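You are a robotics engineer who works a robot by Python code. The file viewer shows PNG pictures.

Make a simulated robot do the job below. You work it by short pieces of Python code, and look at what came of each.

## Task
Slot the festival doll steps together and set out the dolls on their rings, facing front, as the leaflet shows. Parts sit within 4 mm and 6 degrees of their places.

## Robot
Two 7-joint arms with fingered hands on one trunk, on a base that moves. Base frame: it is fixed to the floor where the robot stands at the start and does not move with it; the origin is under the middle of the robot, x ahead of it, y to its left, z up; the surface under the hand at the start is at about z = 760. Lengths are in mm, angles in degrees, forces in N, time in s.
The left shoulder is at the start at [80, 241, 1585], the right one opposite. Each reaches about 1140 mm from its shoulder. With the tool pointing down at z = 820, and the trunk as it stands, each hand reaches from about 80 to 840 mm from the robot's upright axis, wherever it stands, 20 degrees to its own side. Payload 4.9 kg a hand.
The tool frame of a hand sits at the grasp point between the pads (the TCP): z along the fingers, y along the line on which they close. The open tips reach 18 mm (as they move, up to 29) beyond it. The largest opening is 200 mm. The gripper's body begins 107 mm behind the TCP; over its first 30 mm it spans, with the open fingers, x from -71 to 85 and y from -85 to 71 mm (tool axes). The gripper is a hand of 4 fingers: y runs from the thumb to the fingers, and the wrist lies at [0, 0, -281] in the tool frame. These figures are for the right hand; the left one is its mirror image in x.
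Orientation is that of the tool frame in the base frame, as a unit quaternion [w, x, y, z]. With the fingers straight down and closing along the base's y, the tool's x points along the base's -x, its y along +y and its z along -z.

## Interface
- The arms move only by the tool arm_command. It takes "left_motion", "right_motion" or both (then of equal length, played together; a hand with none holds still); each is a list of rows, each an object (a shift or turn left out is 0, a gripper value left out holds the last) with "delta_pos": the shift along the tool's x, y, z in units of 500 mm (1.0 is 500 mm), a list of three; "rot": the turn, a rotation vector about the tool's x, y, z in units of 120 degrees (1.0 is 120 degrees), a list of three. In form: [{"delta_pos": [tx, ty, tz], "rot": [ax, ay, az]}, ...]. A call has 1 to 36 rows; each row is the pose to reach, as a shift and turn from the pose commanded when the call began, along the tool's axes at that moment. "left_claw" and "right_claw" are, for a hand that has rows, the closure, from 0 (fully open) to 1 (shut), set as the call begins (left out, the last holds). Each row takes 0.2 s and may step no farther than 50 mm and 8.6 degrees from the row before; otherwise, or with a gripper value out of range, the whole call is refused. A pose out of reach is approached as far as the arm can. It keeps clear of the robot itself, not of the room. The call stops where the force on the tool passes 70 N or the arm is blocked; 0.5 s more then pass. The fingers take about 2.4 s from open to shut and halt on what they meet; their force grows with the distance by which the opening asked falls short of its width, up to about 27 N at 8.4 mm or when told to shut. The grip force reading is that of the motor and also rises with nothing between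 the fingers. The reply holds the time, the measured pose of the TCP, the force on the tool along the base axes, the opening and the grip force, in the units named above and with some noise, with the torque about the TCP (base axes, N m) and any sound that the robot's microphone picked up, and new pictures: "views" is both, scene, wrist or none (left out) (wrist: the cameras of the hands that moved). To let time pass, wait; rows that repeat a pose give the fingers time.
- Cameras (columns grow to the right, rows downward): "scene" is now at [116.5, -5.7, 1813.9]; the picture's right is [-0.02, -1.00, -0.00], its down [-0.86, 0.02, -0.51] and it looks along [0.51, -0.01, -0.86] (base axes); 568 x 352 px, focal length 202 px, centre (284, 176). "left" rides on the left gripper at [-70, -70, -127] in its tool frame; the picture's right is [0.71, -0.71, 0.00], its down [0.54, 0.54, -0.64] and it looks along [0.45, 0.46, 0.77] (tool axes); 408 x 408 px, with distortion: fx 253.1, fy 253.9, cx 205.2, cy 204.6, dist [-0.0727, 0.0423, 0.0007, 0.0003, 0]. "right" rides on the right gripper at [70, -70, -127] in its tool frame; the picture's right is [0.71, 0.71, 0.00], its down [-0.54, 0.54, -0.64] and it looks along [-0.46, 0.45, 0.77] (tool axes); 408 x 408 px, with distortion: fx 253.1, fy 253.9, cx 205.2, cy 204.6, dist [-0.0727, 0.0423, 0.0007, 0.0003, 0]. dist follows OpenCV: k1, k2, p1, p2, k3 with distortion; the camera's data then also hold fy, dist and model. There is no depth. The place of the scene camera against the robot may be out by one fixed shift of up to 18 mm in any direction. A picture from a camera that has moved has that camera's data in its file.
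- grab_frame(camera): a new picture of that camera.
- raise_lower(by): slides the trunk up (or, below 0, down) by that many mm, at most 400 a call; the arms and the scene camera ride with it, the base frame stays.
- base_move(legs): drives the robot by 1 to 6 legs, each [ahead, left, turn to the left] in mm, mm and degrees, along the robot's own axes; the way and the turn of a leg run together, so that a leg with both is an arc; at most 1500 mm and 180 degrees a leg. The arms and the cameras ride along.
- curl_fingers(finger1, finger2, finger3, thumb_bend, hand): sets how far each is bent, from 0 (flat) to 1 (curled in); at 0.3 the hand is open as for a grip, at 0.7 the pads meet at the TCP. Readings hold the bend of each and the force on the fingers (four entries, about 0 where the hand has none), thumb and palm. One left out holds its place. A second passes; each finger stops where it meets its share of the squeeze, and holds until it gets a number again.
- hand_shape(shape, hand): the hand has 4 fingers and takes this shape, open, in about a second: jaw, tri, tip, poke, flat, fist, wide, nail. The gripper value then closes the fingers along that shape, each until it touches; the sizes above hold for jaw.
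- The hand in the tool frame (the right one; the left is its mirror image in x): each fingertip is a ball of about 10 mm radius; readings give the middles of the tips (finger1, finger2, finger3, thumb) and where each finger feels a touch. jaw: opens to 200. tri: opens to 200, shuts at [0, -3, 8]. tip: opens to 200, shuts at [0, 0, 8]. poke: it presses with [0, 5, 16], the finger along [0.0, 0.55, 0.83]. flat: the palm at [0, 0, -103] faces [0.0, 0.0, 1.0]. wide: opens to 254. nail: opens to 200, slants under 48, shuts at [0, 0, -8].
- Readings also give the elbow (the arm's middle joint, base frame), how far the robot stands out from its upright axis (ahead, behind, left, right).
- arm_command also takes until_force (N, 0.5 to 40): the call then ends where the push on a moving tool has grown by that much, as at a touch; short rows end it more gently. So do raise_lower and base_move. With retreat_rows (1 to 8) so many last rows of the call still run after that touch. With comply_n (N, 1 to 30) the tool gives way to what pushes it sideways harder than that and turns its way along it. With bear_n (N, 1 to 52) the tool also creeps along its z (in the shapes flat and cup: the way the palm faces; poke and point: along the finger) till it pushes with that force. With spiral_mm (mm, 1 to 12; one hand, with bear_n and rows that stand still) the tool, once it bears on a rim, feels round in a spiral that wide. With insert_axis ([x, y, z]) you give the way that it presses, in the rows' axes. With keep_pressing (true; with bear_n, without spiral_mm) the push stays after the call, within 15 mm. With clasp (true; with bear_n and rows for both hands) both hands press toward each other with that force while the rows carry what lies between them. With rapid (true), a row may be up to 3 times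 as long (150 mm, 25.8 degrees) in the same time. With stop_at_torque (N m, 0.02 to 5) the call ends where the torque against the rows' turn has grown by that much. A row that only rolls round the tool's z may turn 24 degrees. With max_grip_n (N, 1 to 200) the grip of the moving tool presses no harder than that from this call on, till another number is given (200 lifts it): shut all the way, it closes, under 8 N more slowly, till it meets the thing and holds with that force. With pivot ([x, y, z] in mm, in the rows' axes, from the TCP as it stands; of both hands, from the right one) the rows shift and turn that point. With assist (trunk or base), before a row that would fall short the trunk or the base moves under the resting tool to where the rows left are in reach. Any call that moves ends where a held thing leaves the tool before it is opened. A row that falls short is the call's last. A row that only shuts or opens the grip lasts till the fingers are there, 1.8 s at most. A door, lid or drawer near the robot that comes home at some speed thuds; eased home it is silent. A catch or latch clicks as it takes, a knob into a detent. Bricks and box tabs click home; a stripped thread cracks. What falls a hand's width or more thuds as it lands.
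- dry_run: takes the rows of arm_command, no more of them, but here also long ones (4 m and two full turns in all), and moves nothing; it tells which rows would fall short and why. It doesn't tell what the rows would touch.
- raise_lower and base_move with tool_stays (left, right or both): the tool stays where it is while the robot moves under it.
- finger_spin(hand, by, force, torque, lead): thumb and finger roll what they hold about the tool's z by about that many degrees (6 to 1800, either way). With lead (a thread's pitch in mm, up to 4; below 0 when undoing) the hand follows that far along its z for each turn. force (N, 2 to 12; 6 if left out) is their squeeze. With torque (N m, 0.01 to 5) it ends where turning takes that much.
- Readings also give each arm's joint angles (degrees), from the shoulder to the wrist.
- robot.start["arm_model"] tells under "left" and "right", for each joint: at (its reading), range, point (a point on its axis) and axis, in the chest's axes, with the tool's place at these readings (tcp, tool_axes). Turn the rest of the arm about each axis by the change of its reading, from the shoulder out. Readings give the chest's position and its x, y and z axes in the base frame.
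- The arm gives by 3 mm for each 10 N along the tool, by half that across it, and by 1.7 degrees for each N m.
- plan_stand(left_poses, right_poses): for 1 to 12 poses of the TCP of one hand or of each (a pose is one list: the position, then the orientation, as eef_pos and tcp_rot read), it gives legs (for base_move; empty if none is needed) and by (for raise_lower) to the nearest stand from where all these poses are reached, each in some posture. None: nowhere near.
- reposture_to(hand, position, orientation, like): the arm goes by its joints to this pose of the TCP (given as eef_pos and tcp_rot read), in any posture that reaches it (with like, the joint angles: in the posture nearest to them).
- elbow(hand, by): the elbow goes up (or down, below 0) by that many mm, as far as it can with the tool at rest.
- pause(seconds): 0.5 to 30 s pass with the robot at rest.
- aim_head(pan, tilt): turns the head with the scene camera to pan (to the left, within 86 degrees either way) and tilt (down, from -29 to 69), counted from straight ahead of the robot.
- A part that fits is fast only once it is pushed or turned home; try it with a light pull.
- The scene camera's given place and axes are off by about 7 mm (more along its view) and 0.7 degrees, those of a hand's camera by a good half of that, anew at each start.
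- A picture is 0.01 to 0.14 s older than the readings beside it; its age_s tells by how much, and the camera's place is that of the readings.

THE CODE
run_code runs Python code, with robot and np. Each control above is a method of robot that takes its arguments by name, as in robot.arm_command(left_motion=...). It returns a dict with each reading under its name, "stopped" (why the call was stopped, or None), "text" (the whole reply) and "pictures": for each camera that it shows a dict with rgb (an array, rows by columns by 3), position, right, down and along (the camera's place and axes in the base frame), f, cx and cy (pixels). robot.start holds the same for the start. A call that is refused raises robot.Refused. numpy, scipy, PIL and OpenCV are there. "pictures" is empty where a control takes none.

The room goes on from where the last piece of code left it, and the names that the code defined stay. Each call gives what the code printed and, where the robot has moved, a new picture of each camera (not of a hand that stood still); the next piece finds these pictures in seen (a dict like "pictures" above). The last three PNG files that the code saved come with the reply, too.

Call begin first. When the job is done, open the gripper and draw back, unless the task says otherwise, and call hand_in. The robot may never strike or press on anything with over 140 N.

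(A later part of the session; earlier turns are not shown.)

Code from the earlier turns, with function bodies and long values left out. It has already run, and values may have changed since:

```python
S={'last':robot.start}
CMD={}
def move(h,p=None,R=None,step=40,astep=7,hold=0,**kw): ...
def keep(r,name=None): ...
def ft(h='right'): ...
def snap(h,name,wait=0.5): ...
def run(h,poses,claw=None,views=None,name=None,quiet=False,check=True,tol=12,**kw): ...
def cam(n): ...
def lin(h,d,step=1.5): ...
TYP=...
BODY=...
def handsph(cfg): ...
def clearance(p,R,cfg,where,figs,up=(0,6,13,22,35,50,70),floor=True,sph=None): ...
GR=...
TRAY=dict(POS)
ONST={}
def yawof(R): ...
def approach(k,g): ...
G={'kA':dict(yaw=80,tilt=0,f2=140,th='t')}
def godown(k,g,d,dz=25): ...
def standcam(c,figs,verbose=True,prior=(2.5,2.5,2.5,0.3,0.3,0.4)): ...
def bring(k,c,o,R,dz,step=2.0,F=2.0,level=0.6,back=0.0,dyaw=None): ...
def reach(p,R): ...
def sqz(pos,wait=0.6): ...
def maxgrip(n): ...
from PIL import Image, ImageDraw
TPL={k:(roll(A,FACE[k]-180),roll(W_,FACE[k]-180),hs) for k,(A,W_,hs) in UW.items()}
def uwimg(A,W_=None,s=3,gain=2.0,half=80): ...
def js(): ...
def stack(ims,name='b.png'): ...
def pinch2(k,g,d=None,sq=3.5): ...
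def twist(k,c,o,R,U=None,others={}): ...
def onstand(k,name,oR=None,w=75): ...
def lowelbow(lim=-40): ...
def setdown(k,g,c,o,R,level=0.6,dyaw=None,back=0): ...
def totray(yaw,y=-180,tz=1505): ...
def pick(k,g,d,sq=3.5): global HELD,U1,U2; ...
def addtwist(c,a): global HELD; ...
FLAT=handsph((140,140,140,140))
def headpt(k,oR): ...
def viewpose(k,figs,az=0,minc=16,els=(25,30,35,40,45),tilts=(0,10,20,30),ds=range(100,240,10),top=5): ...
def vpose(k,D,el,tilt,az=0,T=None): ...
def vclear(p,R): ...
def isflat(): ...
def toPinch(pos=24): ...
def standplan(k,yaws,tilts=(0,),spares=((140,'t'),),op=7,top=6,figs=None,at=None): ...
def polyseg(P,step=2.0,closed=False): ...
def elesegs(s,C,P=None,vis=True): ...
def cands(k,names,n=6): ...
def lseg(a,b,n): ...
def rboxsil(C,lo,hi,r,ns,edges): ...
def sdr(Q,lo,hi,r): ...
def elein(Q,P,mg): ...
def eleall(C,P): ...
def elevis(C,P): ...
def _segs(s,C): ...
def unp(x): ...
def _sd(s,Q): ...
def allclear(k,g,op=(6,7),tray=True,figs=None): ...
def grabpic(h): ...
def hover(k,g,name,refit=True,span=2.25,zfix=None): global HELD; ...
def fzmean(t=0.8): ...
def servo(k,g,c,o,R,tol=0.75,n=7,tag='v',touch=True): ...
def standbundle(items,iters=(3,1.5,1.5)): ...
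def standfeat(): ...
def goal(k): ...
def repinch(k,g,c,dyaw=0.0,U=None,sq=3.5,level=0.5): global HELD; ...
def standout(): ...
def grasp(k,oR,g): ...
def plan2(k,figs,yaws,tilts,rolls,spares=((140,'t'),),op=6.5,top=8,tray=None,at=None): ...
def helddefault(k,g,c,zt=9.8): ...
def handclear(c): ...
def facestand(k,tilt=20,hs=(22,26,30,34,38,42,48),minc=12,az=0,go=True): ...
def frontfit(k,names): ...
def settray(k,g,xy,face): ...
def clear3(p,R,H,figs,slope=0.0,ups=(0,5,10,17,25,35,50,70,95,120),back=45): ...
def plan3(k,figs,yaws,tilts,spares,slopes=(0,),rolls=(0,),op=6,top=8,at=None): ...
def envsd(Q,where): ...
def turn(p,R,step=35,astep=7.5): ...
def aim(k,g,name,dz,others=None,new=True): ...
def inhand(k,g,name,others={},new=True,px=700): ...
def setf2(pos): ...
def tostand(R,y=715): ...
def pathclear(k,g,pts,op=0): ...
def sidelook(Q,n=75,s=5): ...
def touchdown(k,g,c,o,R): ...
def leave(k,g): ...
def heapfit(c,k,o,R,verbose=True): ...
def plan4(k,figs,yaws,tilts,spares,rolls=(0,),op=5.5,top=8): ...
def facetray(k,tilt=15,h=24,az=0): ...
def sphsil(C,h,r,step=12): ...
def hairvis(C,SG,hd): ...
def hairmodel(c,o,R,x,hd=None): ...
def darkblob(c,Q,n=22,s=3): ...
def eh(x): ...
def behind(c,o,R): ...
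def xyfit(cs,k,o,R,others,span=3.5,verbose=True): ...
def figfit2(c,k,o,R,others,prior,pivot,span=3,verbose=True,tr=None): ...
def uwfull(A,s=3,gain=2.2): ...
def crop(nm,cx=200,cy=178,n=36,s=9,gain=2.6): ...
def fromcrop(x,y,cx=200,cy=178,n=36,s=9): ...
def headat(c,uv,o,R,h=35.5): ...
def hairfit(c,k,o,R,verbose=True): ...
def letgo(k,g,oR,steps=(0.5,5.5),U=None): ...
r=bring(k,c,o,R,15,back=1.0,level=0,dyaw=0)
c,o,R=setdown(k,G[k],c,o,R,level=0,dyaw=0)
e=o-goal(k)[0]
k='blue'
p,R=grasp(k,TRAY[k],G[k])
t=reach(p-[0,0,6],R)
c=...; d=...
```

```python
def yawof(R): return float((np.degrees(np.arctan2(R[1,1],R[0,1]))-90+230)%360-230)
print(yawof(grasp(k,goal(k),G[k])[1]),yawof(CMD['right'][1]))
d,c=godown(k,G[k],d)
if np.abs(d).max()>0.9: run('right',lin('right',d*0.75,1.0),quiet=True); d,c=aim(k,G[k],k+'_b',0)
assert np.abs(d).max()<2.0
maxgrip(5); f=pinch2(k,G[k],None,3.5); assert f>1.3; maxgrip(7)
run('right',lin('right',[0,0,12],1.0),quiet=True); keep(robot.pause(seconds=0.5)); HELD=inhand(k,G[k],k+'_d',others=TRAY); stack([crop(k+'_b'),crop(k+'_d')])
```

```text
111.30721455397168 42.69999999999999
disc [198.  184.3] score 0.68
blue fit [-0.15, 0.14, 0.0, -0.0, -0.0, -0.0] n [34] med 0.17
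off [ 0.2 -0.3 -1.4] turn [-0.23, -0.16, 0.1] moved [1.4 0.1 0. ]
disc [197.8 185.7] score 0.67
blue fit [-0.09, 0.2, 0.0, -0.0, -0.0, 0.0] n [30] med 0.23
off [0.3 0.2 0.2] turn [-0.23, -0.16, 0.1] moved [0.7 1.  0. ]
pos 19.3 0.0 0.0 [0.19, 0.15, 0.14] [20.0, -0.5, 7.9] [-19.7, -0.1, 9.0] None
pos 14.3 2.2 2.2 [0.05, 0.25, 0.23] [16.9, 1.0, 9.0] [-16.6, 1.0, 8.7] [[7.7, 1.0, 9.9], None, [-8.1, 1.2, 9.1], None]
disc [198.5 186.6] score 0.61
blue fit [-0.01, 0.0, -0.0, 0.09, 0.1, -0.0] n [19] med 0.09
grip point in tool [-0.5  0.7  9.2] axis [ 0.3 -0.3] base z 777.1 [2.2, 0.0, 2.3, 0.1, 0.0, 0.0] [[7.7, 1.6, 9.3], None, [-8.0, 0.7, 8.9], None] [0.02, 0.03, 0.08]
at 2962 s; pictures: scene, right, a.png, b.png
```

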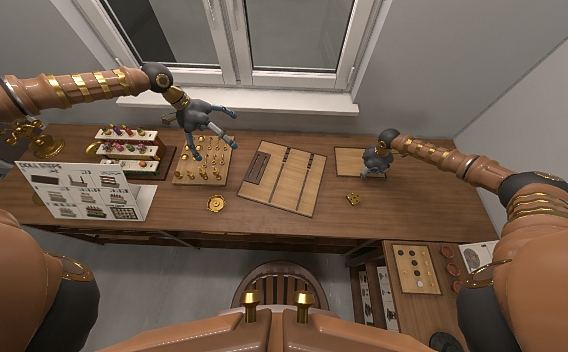

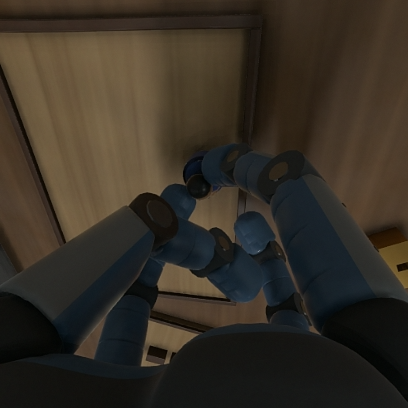

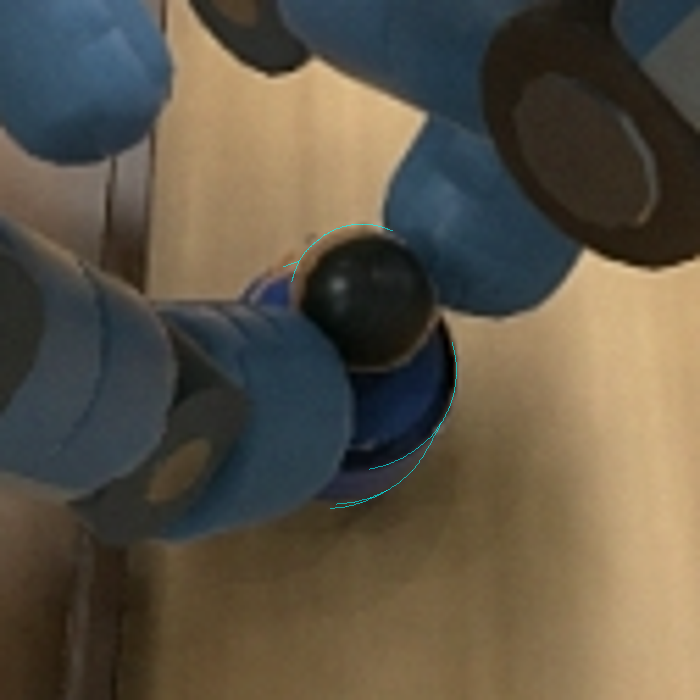

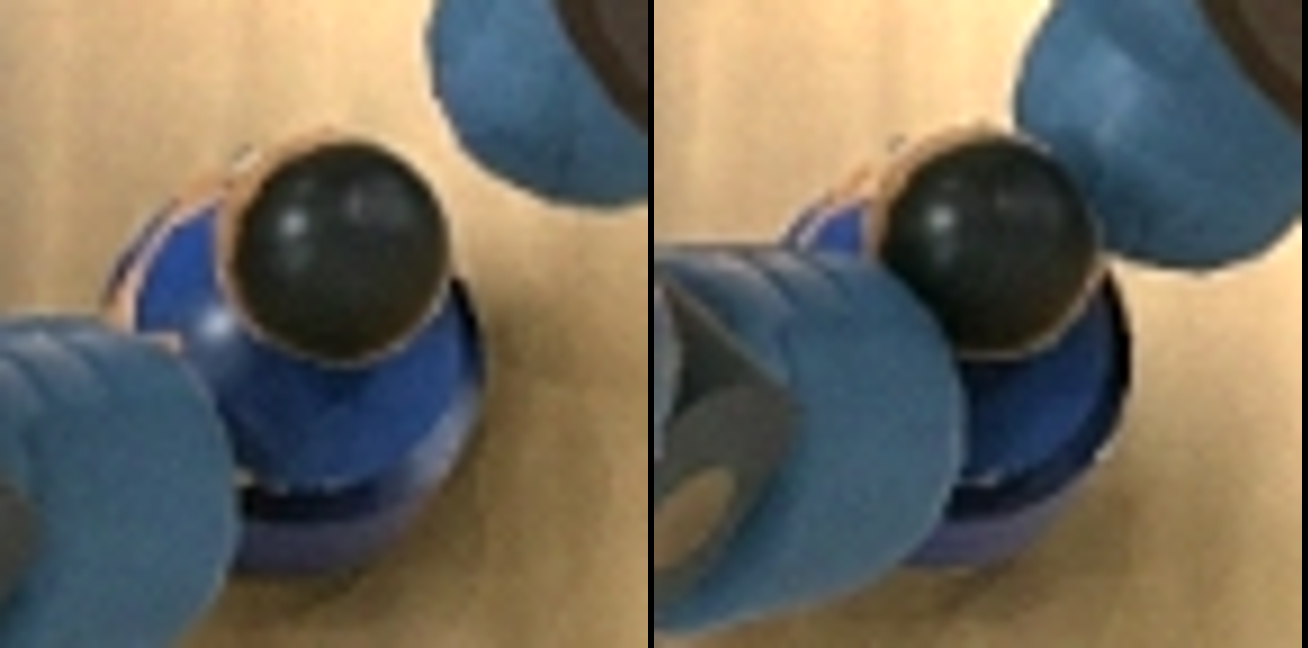

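```python
import time
del TRAY[k]; p,R=grasp(k,goal(k),G[k]); tostand(R,y=700)
move('right',[p[0]+15,p[1],1090],R,step=15,astep=5,quiet=True); t=reach(p,R); print(t)
js()
print(pathclear(k,G[k],[(15,0,215),(15,0,95),(0,0,60),(0,0,5)]))
print(ft('right'))
```

```text
trunk [52.9, -136.7, 1505.2] None L [ 705.4  138.8 1074.7] R [ 771.9 -392.5 1020.7] [461.5, -654.5, 1392.2]
base [43.2, 689.7, 0.3] None L [ 706.8  970.  1076.2] R [ 759.   518.9 1089.8]
fingers w=54.7 bend=[0.67, 0.53, 0.67, 1.0] tips=[[16.9, 1.0, 9.0], [0.6, 51.7, 8.3], [-16.6, 1.0, 8.7], [0.8, 35.3, -49.7]] ff=[2.2, 0.0, 2.2, 0.0, 0.0, 0.0]
joints [45.7, 85.3, -104.0, 105.6, 72.5, -68.6, -136.7] elbow [470.6, 164.7, 1462.4] chest 1506.6
every row is in reach
right fingertips at the last pose, as now bent (base frame): [[712.0, 610.0, 869.0], [659.0, 608.0, 858.0], [700.0, 642.0, 869.0], [663.0, 610.0, 919.0]]
joints [36.5, 83.5, -103.2, 108.9, 68.7, -72.3, -123.9] elbow [510.2, 223.8, 1448.0] chest 1508.4
{'stand': 11, 'leaf': 27, 'gusset': 27, 'eB': 18, 'green': 25, 'obowl': 17, 'white': 13}
{'stand': 11.216055777546089, 'leaf': 27.181349111488608, 'gusset': 26.643739169433545, 'brass': 99, 'sill': 99, 'kA': 99, 'kB': 47.773383189063594, 'purple': 88.44574332588408, 'red': 56.168358665400135, 'eA': 77.79776606615955, 'eB': 17.74389188606099, 'pink': 46.09903596009096, 'green': 25.313989244789227, 'wbowl': 63.384994689492444, 'obowl': 16.653930985040777, 'white': 13.242436591011234}
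fingers w=54.8 bend=[0.67, 0.53, 0.67, 1.0] tips=[[16.9, 1.0, 9.0], [0.6, 51.7, 8.3], [-16.6, 1.0, 8.7], [-0.4, 33.9, -50.2]] ff=[2.2, 0.0, 2.3, 0.0, 0.1, 0.0]
at 2982 s; pictures: scene, right, left
```

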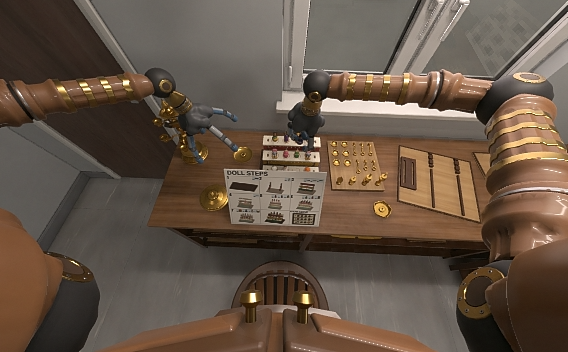

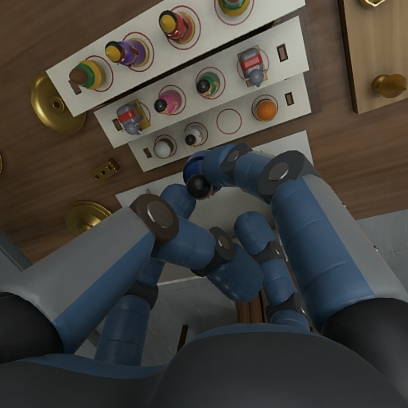

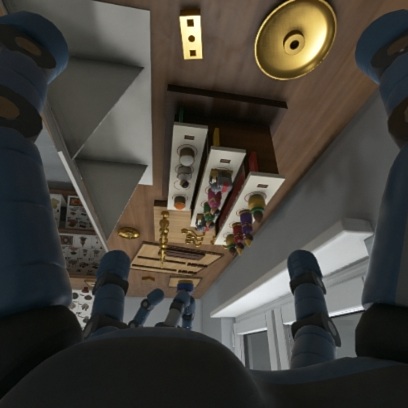

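```python
r=move('right',p+[15,0,95],R,step=10,until_force=3,quiet=True); print(r['stopped']); assert not r['stopped']
r=move('right',p+[0,0,55],R,step=6,until_force=2.5,quiet=True); print(r['stopped']); assert not r['stopped']
c,o,R=hover(k,G[k],k+'_e')
```

```text
None
None
base off [-0.5 -0.2 55. ] turn [0.08, 0.29, -0.31] [2.1, 2.2] [0.15, -0.02, -0.19] [16.9, 1.0, 9.0] [-16.6, 1.0, 8.7]
at 2990 s; pictures: scene, right, a.png
```

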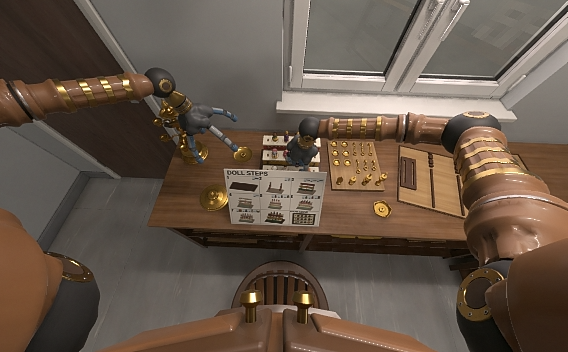

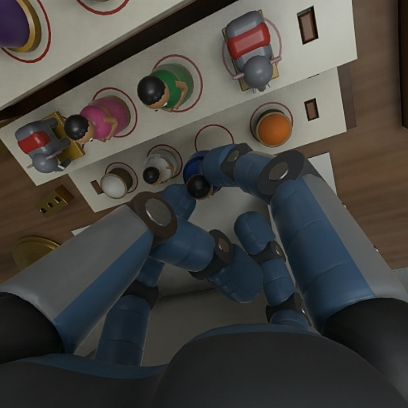

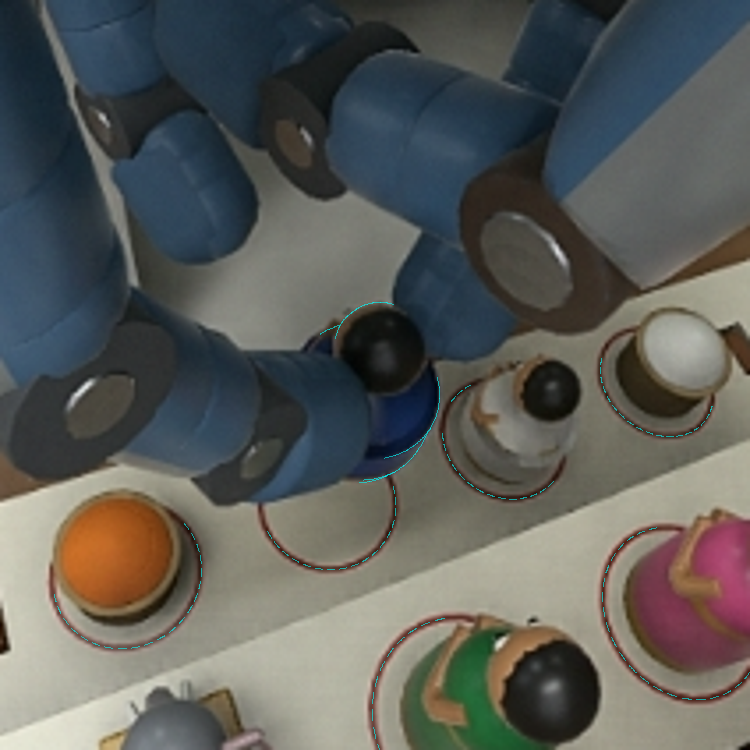

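```python
r=bring(k,c,o,R,15,back=1.0,level=0,dyaw=0); print(r['stopped']); assert not r['stopped']
c,o,R=hover(k,G[k],k+'_f'); print(handclear(c))
```

```text
None
base off [-1.4  0.2 14.1] turn [0.22, 0.41, -0.3] [2.3, 2.2] [0.26, 0.14, -0.16] [16.9, 1.0, 9.0] [-16.6, 1.0, 8.7]
{'eB': 20.2, 'obowl': 23.4, 'white': 18.9, 'stand': 14.7}
None
at 2995 s; pictures: scene, right, a.png
```

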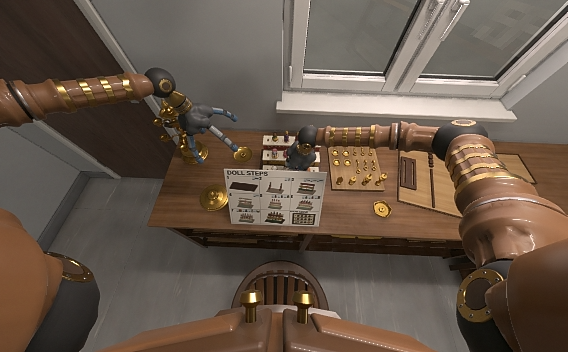

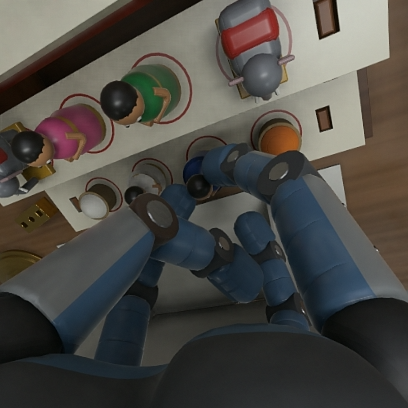

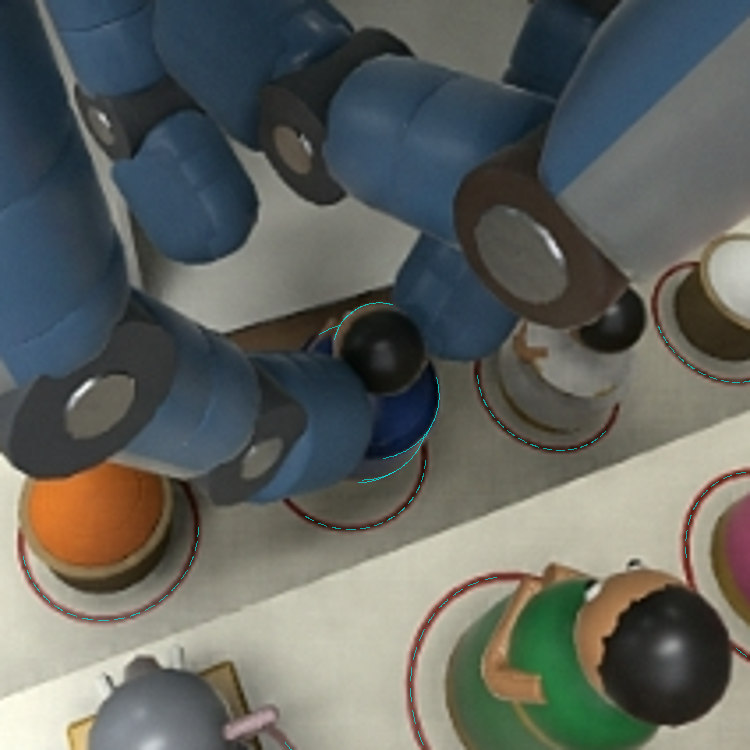

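```python
c,o,R=setdown(k,G[k],c,o,R,level=0,dyaw=0); print(handclear(c)); print(ft('right'))
```

```text
base off [ 0.  -0.2  2.6] turn [0.24, 0.52, -0.32] [2.2, 2.2] [0.0, -0.07, -0.16] [16.9, 1.0, 9.0] [-16.6, 1.0, 8.7]
touch force 1.3 steps 8
   depth fix 2.5
base off [-0.3 -1.2  0. ] turn [0.06, 0.84, -0.31] [2.3, 2.5] [-0.01, 0.02, 1.04] [15.7, 1.0, 9.5] [-16.6, 1.0, 8.7]
base off [-0.4 -1.5  2. ] turn [0.01, 1.14, -0.32] [2.3, 2.4] [0.12, 0.16, -0.45] [15.7, 1.0, 9.5] [-16.6, 1.0, 8.7]
base off [-0.3 -0.3  0.2] turn [-0.03, 1.31, -0.32] [2.4, 2.4] [0.42, 0.06, 0.24] [15.7, 1.0, 9.5] [-16.6, 1.0, 8.7]
{'eB': 19.0, 'green': 24.0, 'obowl': 13.5, 'white': 11.5, 'stand': 12.2}
None
fingers w=55.0 bend=[0.67, 0.53, 0.67, 1.0] tips=[[15.7, 1.0, 9.5], [0.6, 51.7, 8.3], [-16.6, 1.0, 8.7], [-0.3, 35.3, -49.8]] ff=[2.4, 0.1, 2.4, 0.1, 0.1, 0.0]
at 3015 s; pictures: scene, right, a.png
```

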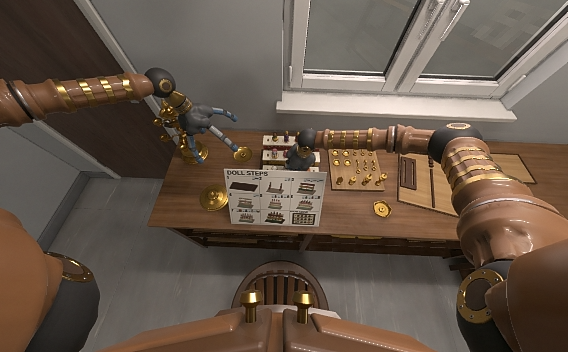

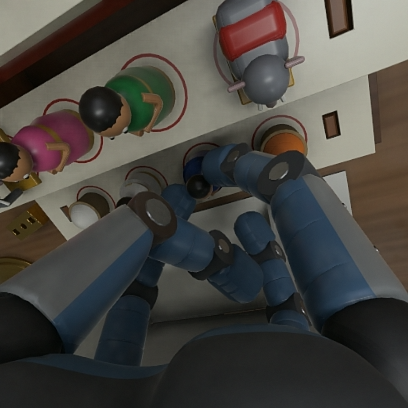

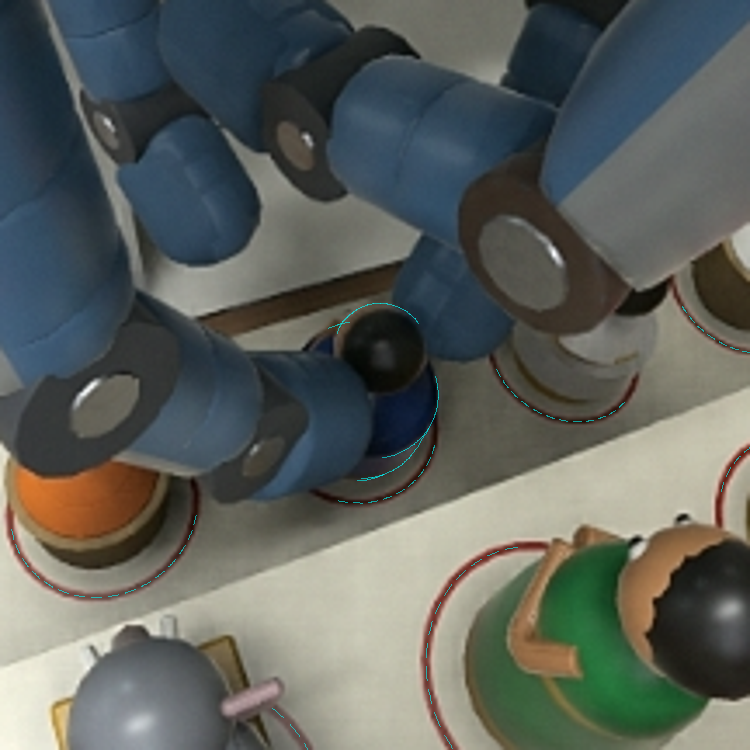

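```python
c=letgo(k,G[k],(o,R),steps=(0.5,4.0)); stack([crop('blue_b'),crop('blue_r1',gain=2.0)])
```

```text
pos 18.3 0.1 0.0 [-0.17, 0.42, -0.14] [20.5, 0.5, 8.5] [-19.4, 0.0, 7.9] None
pos 21.8 0.0 0.1 [0.02, 0.14, -0.31] [21.8, -0.3, 8.3] [-21.7, 0.2, 7.7] None
disc [197.7 185.6] score 0.69
blue fit [-0.32, -0.03, 0.0, -0.0, -0.0, -0.0] n [27] med 0.34
blue stands off [0.9 0.  0. ] turn [-0.0, -0.0, -0.32]
disc [204.8 171.4] score 0.46
blue fit [-0.17, 0.03, 0.0, -0.0, -0.0, -0.0] n [20] med 0.17
blue stands off [ 0.6 -0.1  0. ] turn [-0.0, -0.0, -0.32]
disc [208.3 160.9] score 0.31
blue fit [-0.21, 0.14, 0.0, -0.0, -0.0, -0.0] n [29] med 0.22
blue stands off [ 0.5 -0.2  0. ] turn [-0.0, -0.0, -0.32]
at 3024 s; pictures: scene, right, a.png, b.png
```

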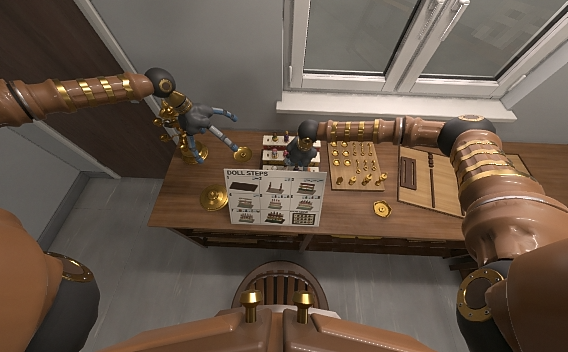

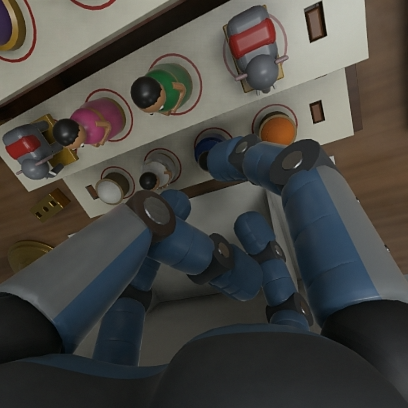

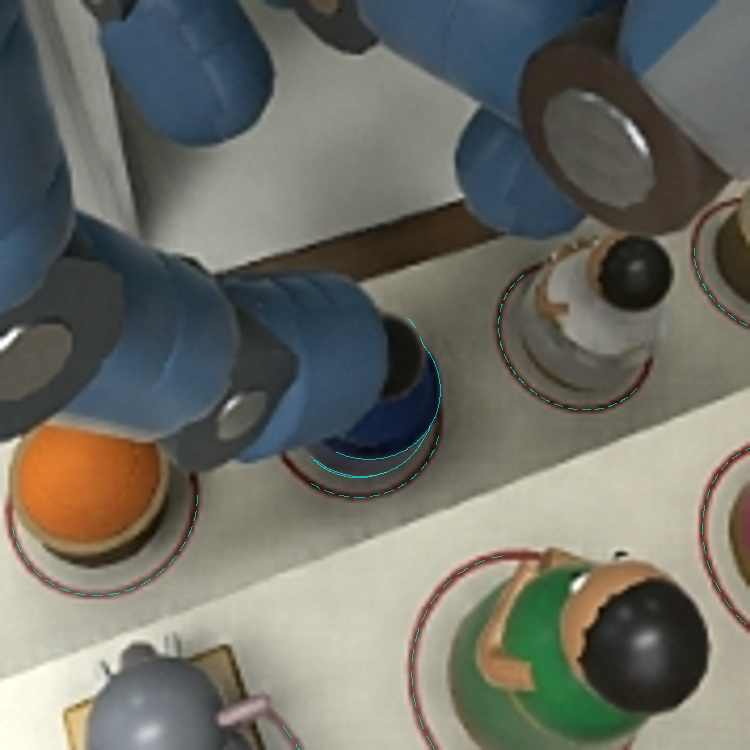

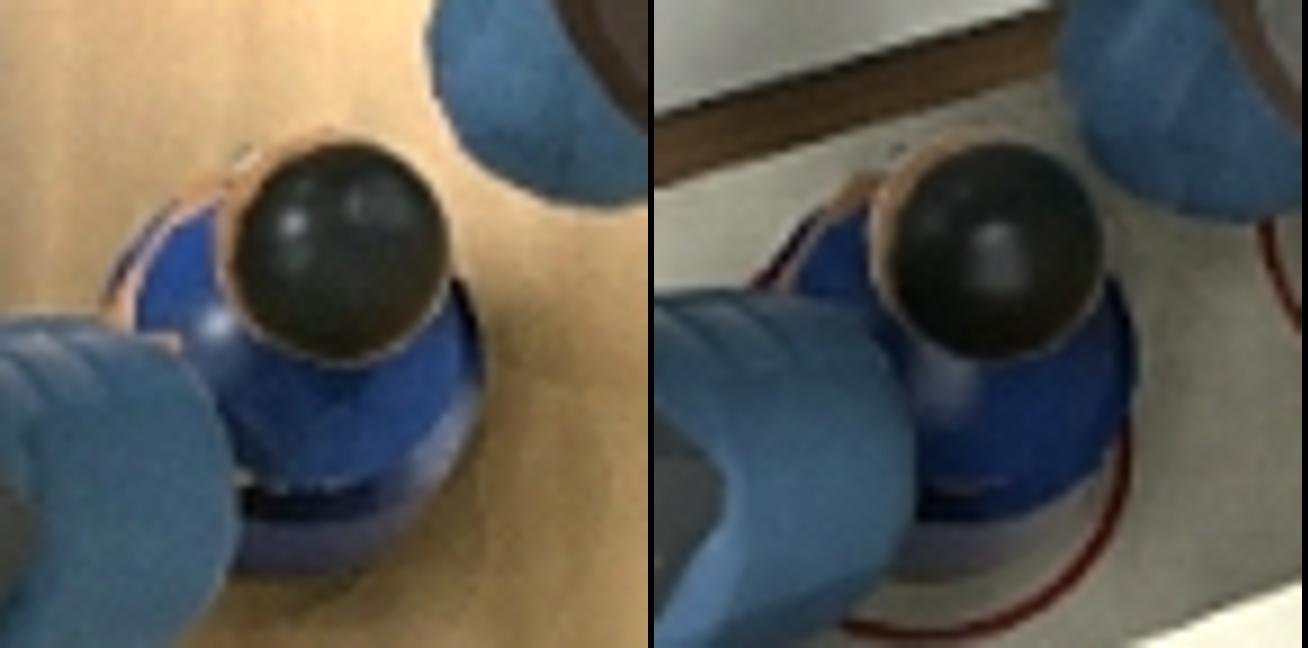

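```python
leave(k,G[k]); print(CMD['right'][0]); js()
```

```text
[ 719.2  625.5 1090. ]
joints [36.2, 84.3, -103.3, 109.1, 69.4, -72.1, -123.5] elbow [510.5, 223.3, 1451.1] chest 1504.7
at 3030 s; pictures: scene, right
```

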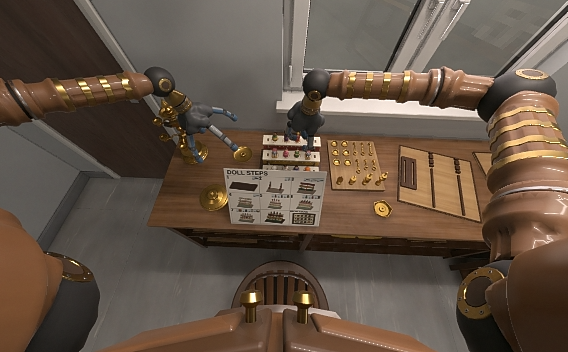

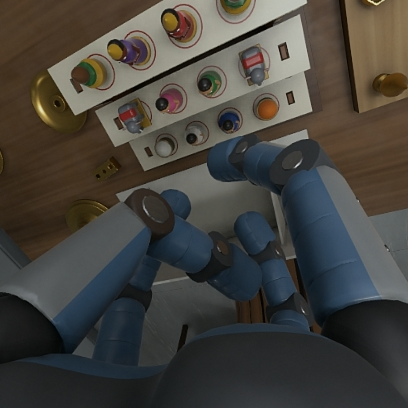

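```python
print(BODY.round(0).tolist())
def viewsearch(k,cfgs,azs,minc=14,els=range(40,91,5),Ds=range(110,260,15),tilts=range(-20,41,5)):
    T=headpt(k,goal(k)); res=[]
    for nm,H in cfgs.items():
        for az in azs:
            for el in els:
                best=None
                for D in Ds:
                    for tl in tilts:
                        p,R=vpose(k,D,el,tl,az); C=p+R@[70,-70,-127]; d=(T-C)/D
                        ax=R@np.array([-0.46,0.45,0.77]); ang=np.degrees(np.arccos(d@ax/np.linalg.norm(ax)))
                        if ang>33: continue
                        W=p+H[:,:3]@R.T; s=np.clip((W-C)@d,25,D); dist=np.linalg.norm(W-C-s[:,None]*d,axis=1)-H[:,3]; nb=len(H)-len(BODY)
                        if dist[:nb].min()<9: continue
                        L=C+np.linspace(0,D-20,30)[:,None]*d
                        if envsd(L,'stand')['leaf'].min()<8: continue
                        cl=clearance(p,R,None,'stand',ONST,up=(0,15,40,80,130),sph=H)
                        if min(cl.values())>minc: best=(nm,az,el,D,tl,round(ang),round(min(cl.values())),min(cl,key=cl.get)); break
                    if best: break
                if best: res.append(best)
    return res
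t0=time.time()
CF={'pinch':handsph((22,52,22,'t')),'flat':FLAT}
for r in viewsearch('blue',CF,[0,-30,30]): print(r)
print(time.time()-t0)
```

```text
[[42.0, 0.0, -116.0, 26.0], [30.0, 30.0, -116.0, 26.0], [0.0, 42.0, -116.0, 26.0], [-30.0, 30.0, -116.0, 26.0], [-42.0, 0.0, -116.0, 26.0], [-30.0, -30.0, -116.0, 26.0], [-0.0, -42.0, -116.0, 26.0], [30.0, -30.0, -116.0, 26.0], [0.0, 0.0, -125.0, 36.0], [0.0, 0.0, -150.0, 48.0], [0.0, 0.0, -190.0, 30.0], [0.0, 0.0, -220.0, 32.0], [0.0, 0.0, -250.0, 42.0], [0.0, 0.0, -281.0, 50.0], [76.0, -76.0, -140.0, 34.0], [55.0, -55.0, -165.0, 28.0]]
('pinch', 0, 60, 230, 5, 15, 17, 'pink')
('pinch', 0, 65, 215, 15, 30, 18, 'leaf')
('pinch', 0, 70, 230, 5, 25, 18, 'green')
('pinch', 0, 75, 245, -5, 20, 16, 'pink')
('pinch', -30, 55, 245, 10, 15, 23, 'leaf')
('pinch', -30, 60, 230, 15, 25, 21, 'leaf')
('pinch', -30, 65, 230, 10, 25, 21, 'green')
('pinch', -30, 70, 245, 0, 20, 17, 'green')
('pinch', 30, 55, 245, 10, 15, 20, 'leaf')
('pinch', 30, 60, 230, 5, 15, 23, 'green')
('pinch', 30, 65, 215, 15, 30, 17, 'green')
('pinch', 30, 70, 230, 5, 25, 15, 'green')
('pinch', 30, 75, 230, 5, 30, 22, 'green')
('pinch', 30, 80, 245, -5, 25, 20, 'green')
('flat', 0, 60, 230, 15, 25, 19, 'leaf')
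('flat', 0, 65, 215, 15, 30, 18, 'leaf')
('flat', 0, 70, 230, 10, 30, 22, 'kA')
('flat', 0, 75, 215, 5, 30, 15, 'kA')
('flat', 0, 80, 230, 0, 30, 20, 'kA')
('flat', 0, 85, 230, -5, 30, 18, 'purple')
('flat', 0, 90, 230, -10, 30, 19, 'purple')
('flat', -30, 75, 215, 5, 30, 19, 'leaf')
('flat', -30, 80, 215, 0, 30, 20, 'red')
('flat', -30, 85, 200, -5, 30, 17, 'red')
('flat', -30, 90, 185, -10, 30, 16, 'red')
('flat', 30, 75, 215, 5, 30, 20, 'leaf')
('flat', 30, 80, 215, 0, 30, 20, 'red')
('flat', 30, 85, 215, -5, 30, 16, 'stand')
('flat', 30, 90, 230, -10, 30, 15, 'stand')
23.63056230545044
at 3030 s; pictures: none, as the robot has not moved
```

```python
CF={'pinch':handsph((22,52,22,'t')),'p2':handsph((40,140,40,'t'))}
for r in viewsearch('blue',CF,[-90,-65,-45,45,65,90],els=range(40,76,5)): print(r)
```

```text
('pinch', -90, 40, 185, 40, 30, 17, 'green')
('pinch', -90, 45, 185, 35, 30, 16, 'green')
('pinch', -90, 50, 185, 30, 30, 16, 'green')
('pinch', -90, 55, 185, 25, 30, 17, 'green')
('pinch', -90, 60, 185, 20, 30, 18, 'green')
('pinch', -90, 65, 185, 15, 30, 19, 'green')
('pinch', -90, 70, 185, 10, 30, 17, 'eB')
('pinch', -90, 75, 185, 5, 30, 14, 'eB')
('pinch', -65, 40, 170, 35, 25, 15, 'green')
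('pinch', -65, 45, 185, 30, 25, 21, 'green')
('pinch', -65, 50, 185, 25, 25, 19, 'green')
('pinch', -65, 55, 185, 25, 30, 14, 'green')
('pinch', -65, 60, 200, 15, 25, 18, 'green')
('pinch', -65, 65, 200, 15, 30, 17, 'green')
('pinch', -65, 70, 200, 10, 30, 16, 'green')
('pinch', -65, 75, 215, 0, 25, 15, 'eB')
('pinch', -45, 55, 245, 10, 15, 21, 'green')
('pinch', -45, 60, 215, 15, 25, 16, 'green')
('pinch', -45, 65, 215, 10, 25, 16, 'green')
('pinch', -45, 70, 215, 5, 25, 16, 'red')
('pinch', -45, 75, 230, 0, 25, 18, 'red')
('pinch', 45, 55, 245, 10, 15, 23, 'leaf')
('pinch', 45, 60, 215, 15, 25, 17, 'green')
('pinch', 45, 65, 215, 10, 25, 14, 'green')
('pinch', 45, 70, 215, 10, 30, 17, 'pink')
('pinch', 45, 75, 230, 0, 25, 19, 'green')
('pinch', 65, 40, 170, 35, 25, 17, 'pink')
('pinch', 65, 45, 185, 30, 25, 21, 'green')
('pinch', 65, 50, 185, 25, 25, 16, 'pink')
('pinch', 65, 55, 200, 15, 20, 15, 'green')
('pinch', 65, 60, 200, 10, 20, 16, 'pink')
('pinch', 65, 65, 215, 5, 20, 20, 'green')
('pinch', 65, 70, 215, 10, 30, 16, 'pink')
('pinch', 65, 75, 230, -10, 15, 17, 'green')
('pinch', 90, 40, 140, 40, 30, 20, 'pink')
('pinch', 90, 45, 140, 35, 30, 18, 'white')
('pinch', 90, 50, 155, 30, 30, 20, 'pink')
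('pinch', 90, 55, 155, 20, 25, 14, 'pink')
('pinch', 90, 60, 155, 15, 25, 14, 'white')
('pinch', 90, 65, 170, 10, 25, 17, 'pink')
('pinch', 90, 70, 170, 5, 25, 17, 'stand')
('pinch', 90, 75, 185, 0, 25, 20, 'pink')
('p2', -90, 40, 215, 40, 30, 16, 'pink')
('p2', -90, 45, 215, 35, 30, 22, 'pink')
('p2', -90, 50, 215, 25, 25, 18, 'green')
('p2', -90, 55, 215, 15, 20, 14, 'pink')
('p2', -90, 60, 215, 10, 20, 15, 'green')
('p2', -90, 65, 215, 15, 30, 19, 'green')
('p2', -90, 70, 215, 10, 30, 20, 'green')
('p2', -90, 75, 200, 5, 30, 16, 'green')
('p2', -65, 40, 185, 35, 25, 16, 'pink')
('p2', -65, 45, 185, 30, 25, 15, 'kB')
('p2', -65, 50, 200, 25, 25, 17, 'kB')
('p2', -65, 55, 200, 25, 30, 14, 'green')
('p2', -65, 60, 215, 20, 30, 21, 'green')
('p2', -65, 65, 215, 15, 30, 18, 'green')
('p2', -65, 70, 215, 10, 30, 15, 'green')
('p2', -65, 75, 230, 0, 25, 19, 'kB')
('p2', -45, 55, 245, 20, 25, 22, 'leaf')
('p2', -45, 60, 215, 20, 30, 19, 'leaf')
('p2', -45, 65, 215, 10, 25, 15, 'red')
('p2', -45, 70, 215, 5, 25, 18, 'red')
('p2', -45, 75, 215, 0, 25, 14, 'green')
('p2', 45, 55, 245, 20, 25, 18, 'leaf')
('p2', 45, 60, 215, 20, 30, 18, 'leaf')
('p2', 45, 65, 200, 15, 30, 16, 'pink')
('p2', 45, 70, 215, 10, 30, 21, 'pink')
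('p2', 45, 75, 230, 0, 25, 19, 'green')
('p2', 65, 40, 170, 40, 30, 16, 'pink')
('p2', 65, 45, 185, 35, 30, 23, 'pink')
('p2', 65, 50, 185, 30, 30, 14, 'pink')
('p2', 65, 55, 200, 25, 30, 21, 'pink')
('p2', 65, 60, 215, 15, 25, 19, 'pink')
('p2', 65, 65, 215, 15, 30, 19, 'pink')
('p2', 65, 70, 230, 0, 20, 15, 'pink')
('p2', 65, 75, 230, 5, 30, 20, 'pink')
('p2', 90, 40, 215, 40, 30, 17, 'leaf')
('p2', 90, 45, 230, 35, 30, 21, 'leaf')
('p2', 90, 50, 230, 30, 30, 15, 'leaf')
('p2', 90, 55, 245, 25, 30, 19, 'leaf')
at 3030 s; pictures: none, as the robot has not moved
```

```python
def goview(k,az,el,D,tl,n=3,T=None,minc=13):
    p,R=vpose(k,D,el,tl,az,T); tips=S['last']['right_fingertips']; H=handsph((tips[0][0],tips[1][1],-tips[2][0],'t'))
    cl=clearance(p,R,None,'stand',ONST,up=(0,15,40,80,130),sph=H); print(p.round(),{a:round(b) for a,b in cl.items() if b<30}); assert min(cl.values())>minc
    pc=CMD['right'][0]; z=max(1075,p[2]); move('right',[pc[0],pc[1],max(pc[2],z)],step=12,quiet=True); turn([p[0],p[1],z],R,step=20,astep=6)
    assert 'every row' in reach(p,R)
    r=move('right',p,R,step=6,until_force=2.5,quiet=True); assert not r['stopped']; keep(robot.pause(seconds=0.5))
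    ns=['%s_v%d_%d'%(k,az,i) for i in range(n)]; [snap('right',m) for m in ns]; js(); return ns
VN={}
VN['blue',0]=goview('blue',0,60,230,8)
U,im=frontfit('blue',VN['blue',0]); stack([uwimg(U[0],s=4,gain=2.4),im])
```

```text
[707. 626. 955.] {'leaf': 21, 'pink': 19, 'green': 29}
joints [36.2, 55.6, -94.3, 98.7, 48.0, -87.7, 19.7] elbow [449.4, 270.0, 1250.5] chest 1508.3
blue fit [0.32, -0.26, -0.01, -0.0, -0.0, -0.0] n [73, 74, 72] med 0.24
blue off [ 0.4  0.1 -0. ] cam az [-0.7, -0.7, -0.8] sym {'eyes': (-0.1, 0.97), 'arms': (0.2, 0.82)} tpl {'eyes': (0.1, 0.7), 'arms': (0.7, 0.71)}
at 3046 s; pictures: scene, right, b.png
```

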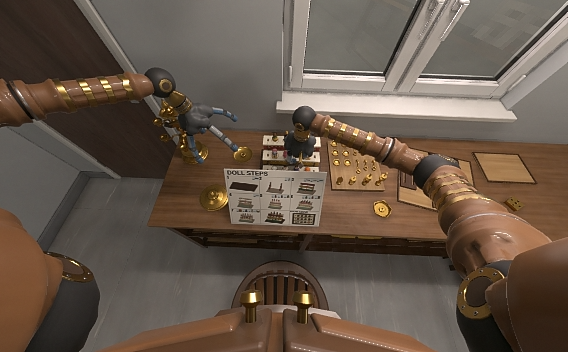

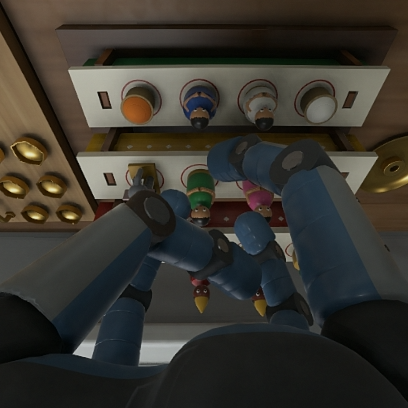

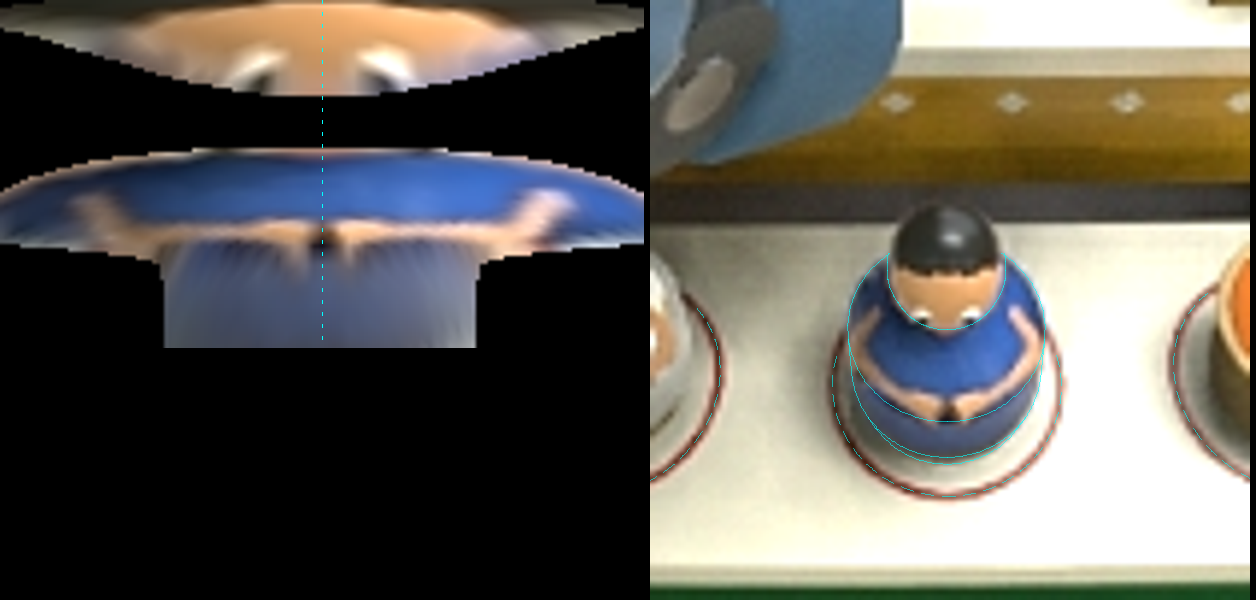

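```python
VN['white',0]=goview('white',0,60,233,8)
U,im=frontfit('white',VN['white',0]); stack([uwimg(U[0],s=4,gain=2.0),im])
c=standcam(cam(VN['white',0][0]),ONST,verbose=True)
Image.fromarray(np.clip(c['rgb'][::-1,::-1].astype(float)*1.7,0,255).astype(np.uint8)).crop((0,150,408,408)).resize((1428,903),Image.BICUBIC).save('a.png')
```

```text
[706. 682. 958.] {'leaf': 24}
joints [28.7, 55.9, -92.6, 95.6, 48.2, -87.9, 23.6] elbow [472.3, 313.1, 1254.8] chest 1506.6
white fit [-0.05, -0.11, 0.0, 0.0, 0.0, -0.0] n [64, 66, 64] med 0.28
white off [0.5 0.6 0. ] cam az [-0.6, -0.6, -0.6] sym {'eyes': (1.1, 0.84), 'arms': (0.7, 0.54)} tpl {'eyes': (0.7, 0.65), 'arms': (0.1, 0.5)}
stand cam right [1.29, -0.35, -0.35, -0.03, -0.02, -0.04] n 127 med 0.09
at 3057 s; pictures: scene, right, b.png, a.png
```

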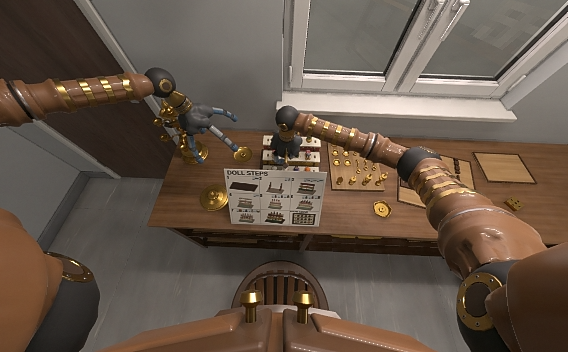

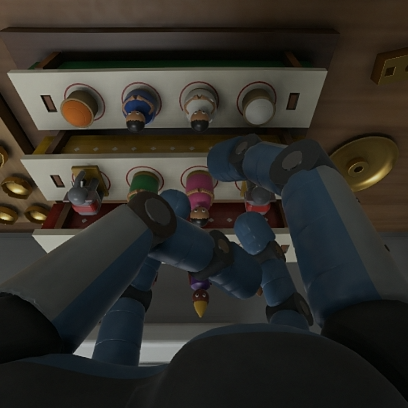

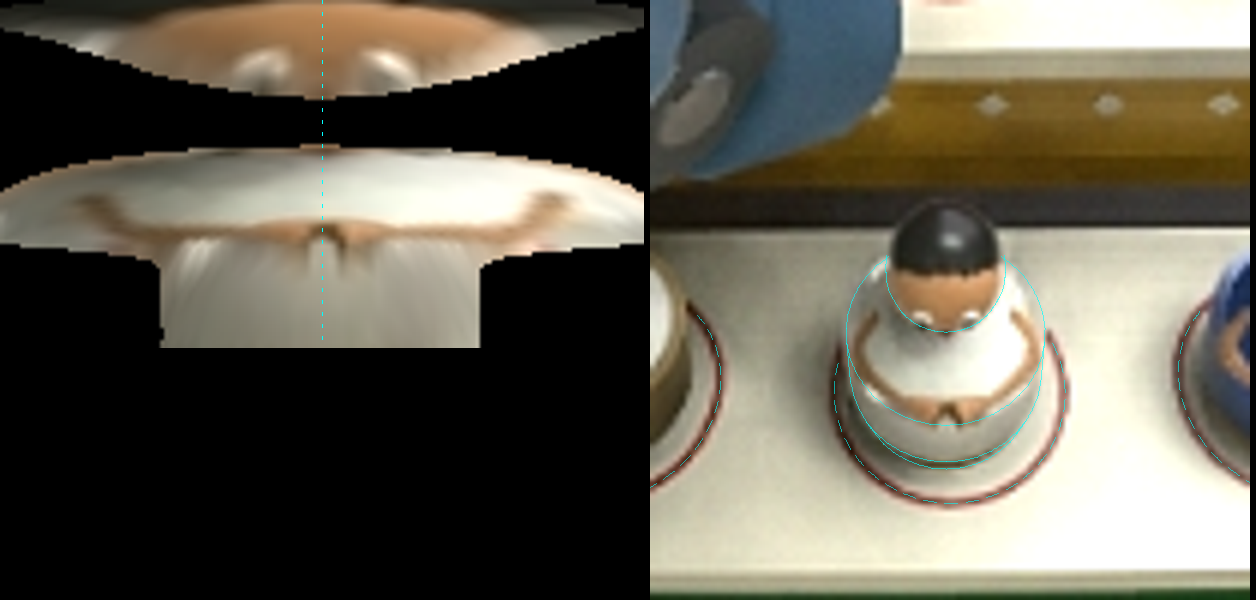

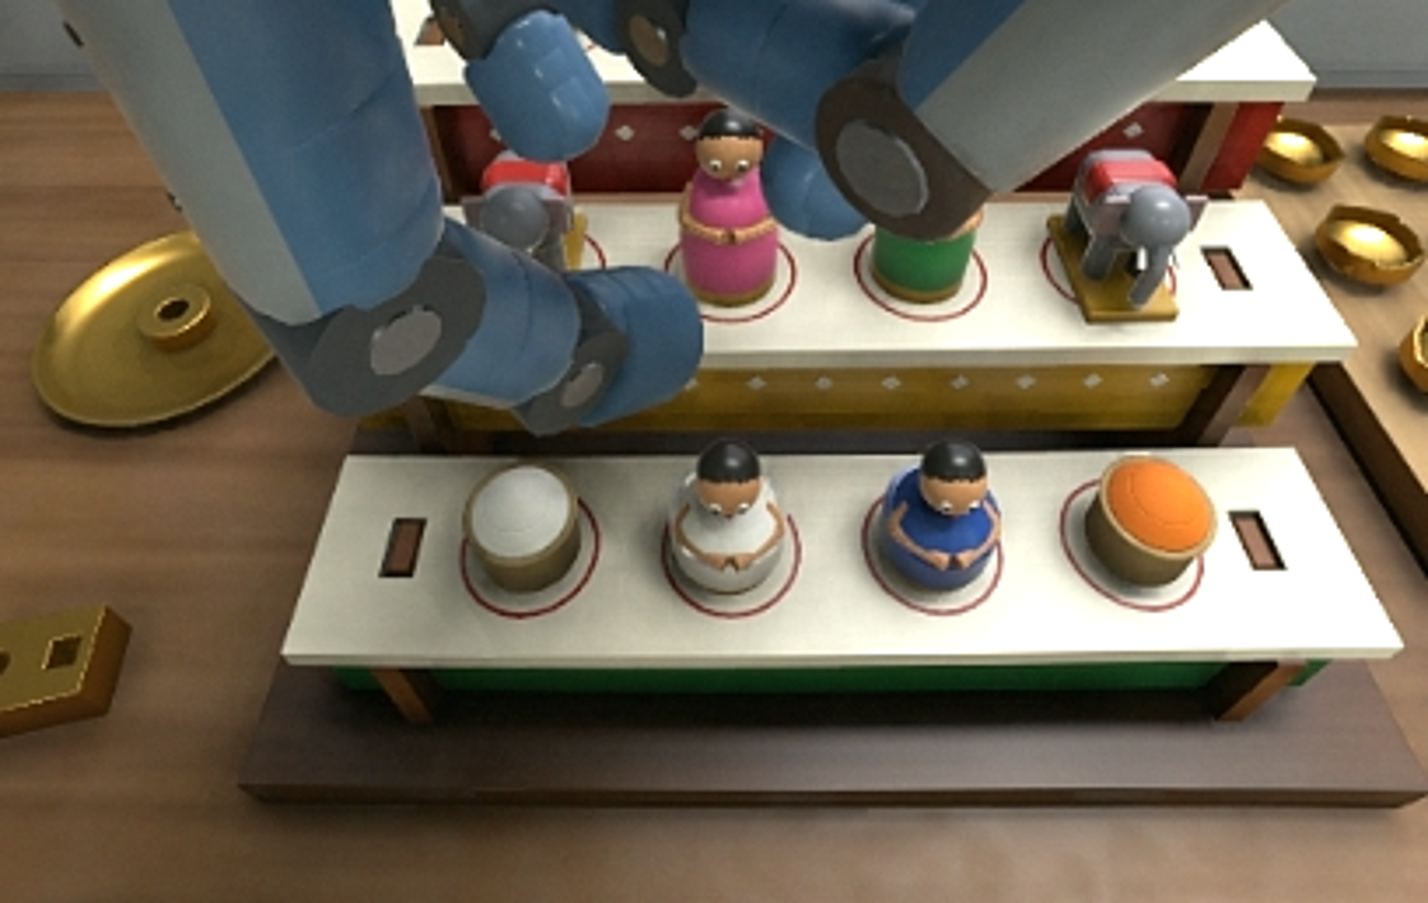

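```python
CF={'pinch':handsph((22,52,22,'t'))}
for kk in ('pink','green','purple','red','eA','eB'):
    print(kk,viewsearch(kk,CF,[0],minc=18,els=range(40,70,5),Ds=range(150,260,10)))
```

```text
pink [('pinch', 0, 40, 220, -20, 30, 24, 'leaf'), ('pinch', 0, 45, 190, 35, 30, 19, 'leaf'), ('pinch', 0, 50, 200, 20, 20, 19, 'purple'), ('pinch', 0, 55, 210, 10, 15, 18, 'kA'), ('pinch', 0, 60, 210, 20, 30, 19, 'purple'), ('pinch', 0, 65, 220, 15, 30, 21, 'purple')]
green [('pinch', 0, 40, 230, -15, 25, 23, 'leaf'), ('pinch', 0, 45, 190, 35, 30, 19, 'leaf'), ('pinch', 0, 50, 200, 30, 30, 26, 'purple'), ('pinch', 0, 55, 200, 25, 30, 20, 'red'), ('pinch', 0, 60, 210, 20, 30, 22, 'red'), ('pinch', 0, 65, 220, 15, 30, 25, 'red')]
purple [('pinch', 0, 40, 150, 35, 25, 22, 'purple'), ('pinch', 0, 45, 150, 30, 25, 23, 'purple'), ('pinch', 0, 50, 150, 25, 25, 23, 'purple'), ('pinch', 0, 55, 150, 20, 25, 24, 'purple'), ('pinch', 0, 60, 150, 15, 25, 25, 'purple'), ('pinch', 0, 65, 150, 10, 25, 25, 'purple')]
red [('pinch', 0, 40, 150, 35, 25, 21, 'purple'), ('pinch', 0, 45, 150, 30, 25, 21, 'purple'), ('pinch', 0, 50, 150, 25, 25, 22, 'purple'), ('pinch', 0, 55, 150, 20, 25, 22, 'purple'), ('pinch', 0, 60, 150, 15, 25, 23, 'purple'), ('pinch', 0, 65, 150, 10, 25, 24, 'purple')]
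eA [('pinch', 0, 40, 240, 25, 15, 19, 'leaf'), ('pinch', 0, 45, 210, -20, 25, 18, 'leaf'), ('pinch', 0, 50, 190, 15, 15, 18, 'eA'), ('pinch', 0, 55, 190, 10, 15, 18, 'eA'), ('pinch', 0, 60, 200, 5, 15, 19, 'purple'), ('pinch', 0, 65, 210, 0, 15, 19, 'purple')]
eB [('pinch', 0, 40, 240, 25, 15, 20, 'leaf'), ('pinch', 0, 45, 230, 20, 15, 23, 'leaf'), ('pinch', 0, 50, 200, 30, 30, 19, 'leaf'), ('pinch', 0, 55, 210, 25, 30, 20, 'red'), ('pinch', 0, 60, 220, 20, 30, 22, 'red'), ('pinch', 0, 65, 230, 15, 30, 23, 'red')]
at 3057 s; pictures: none, as the robot has not moved
```

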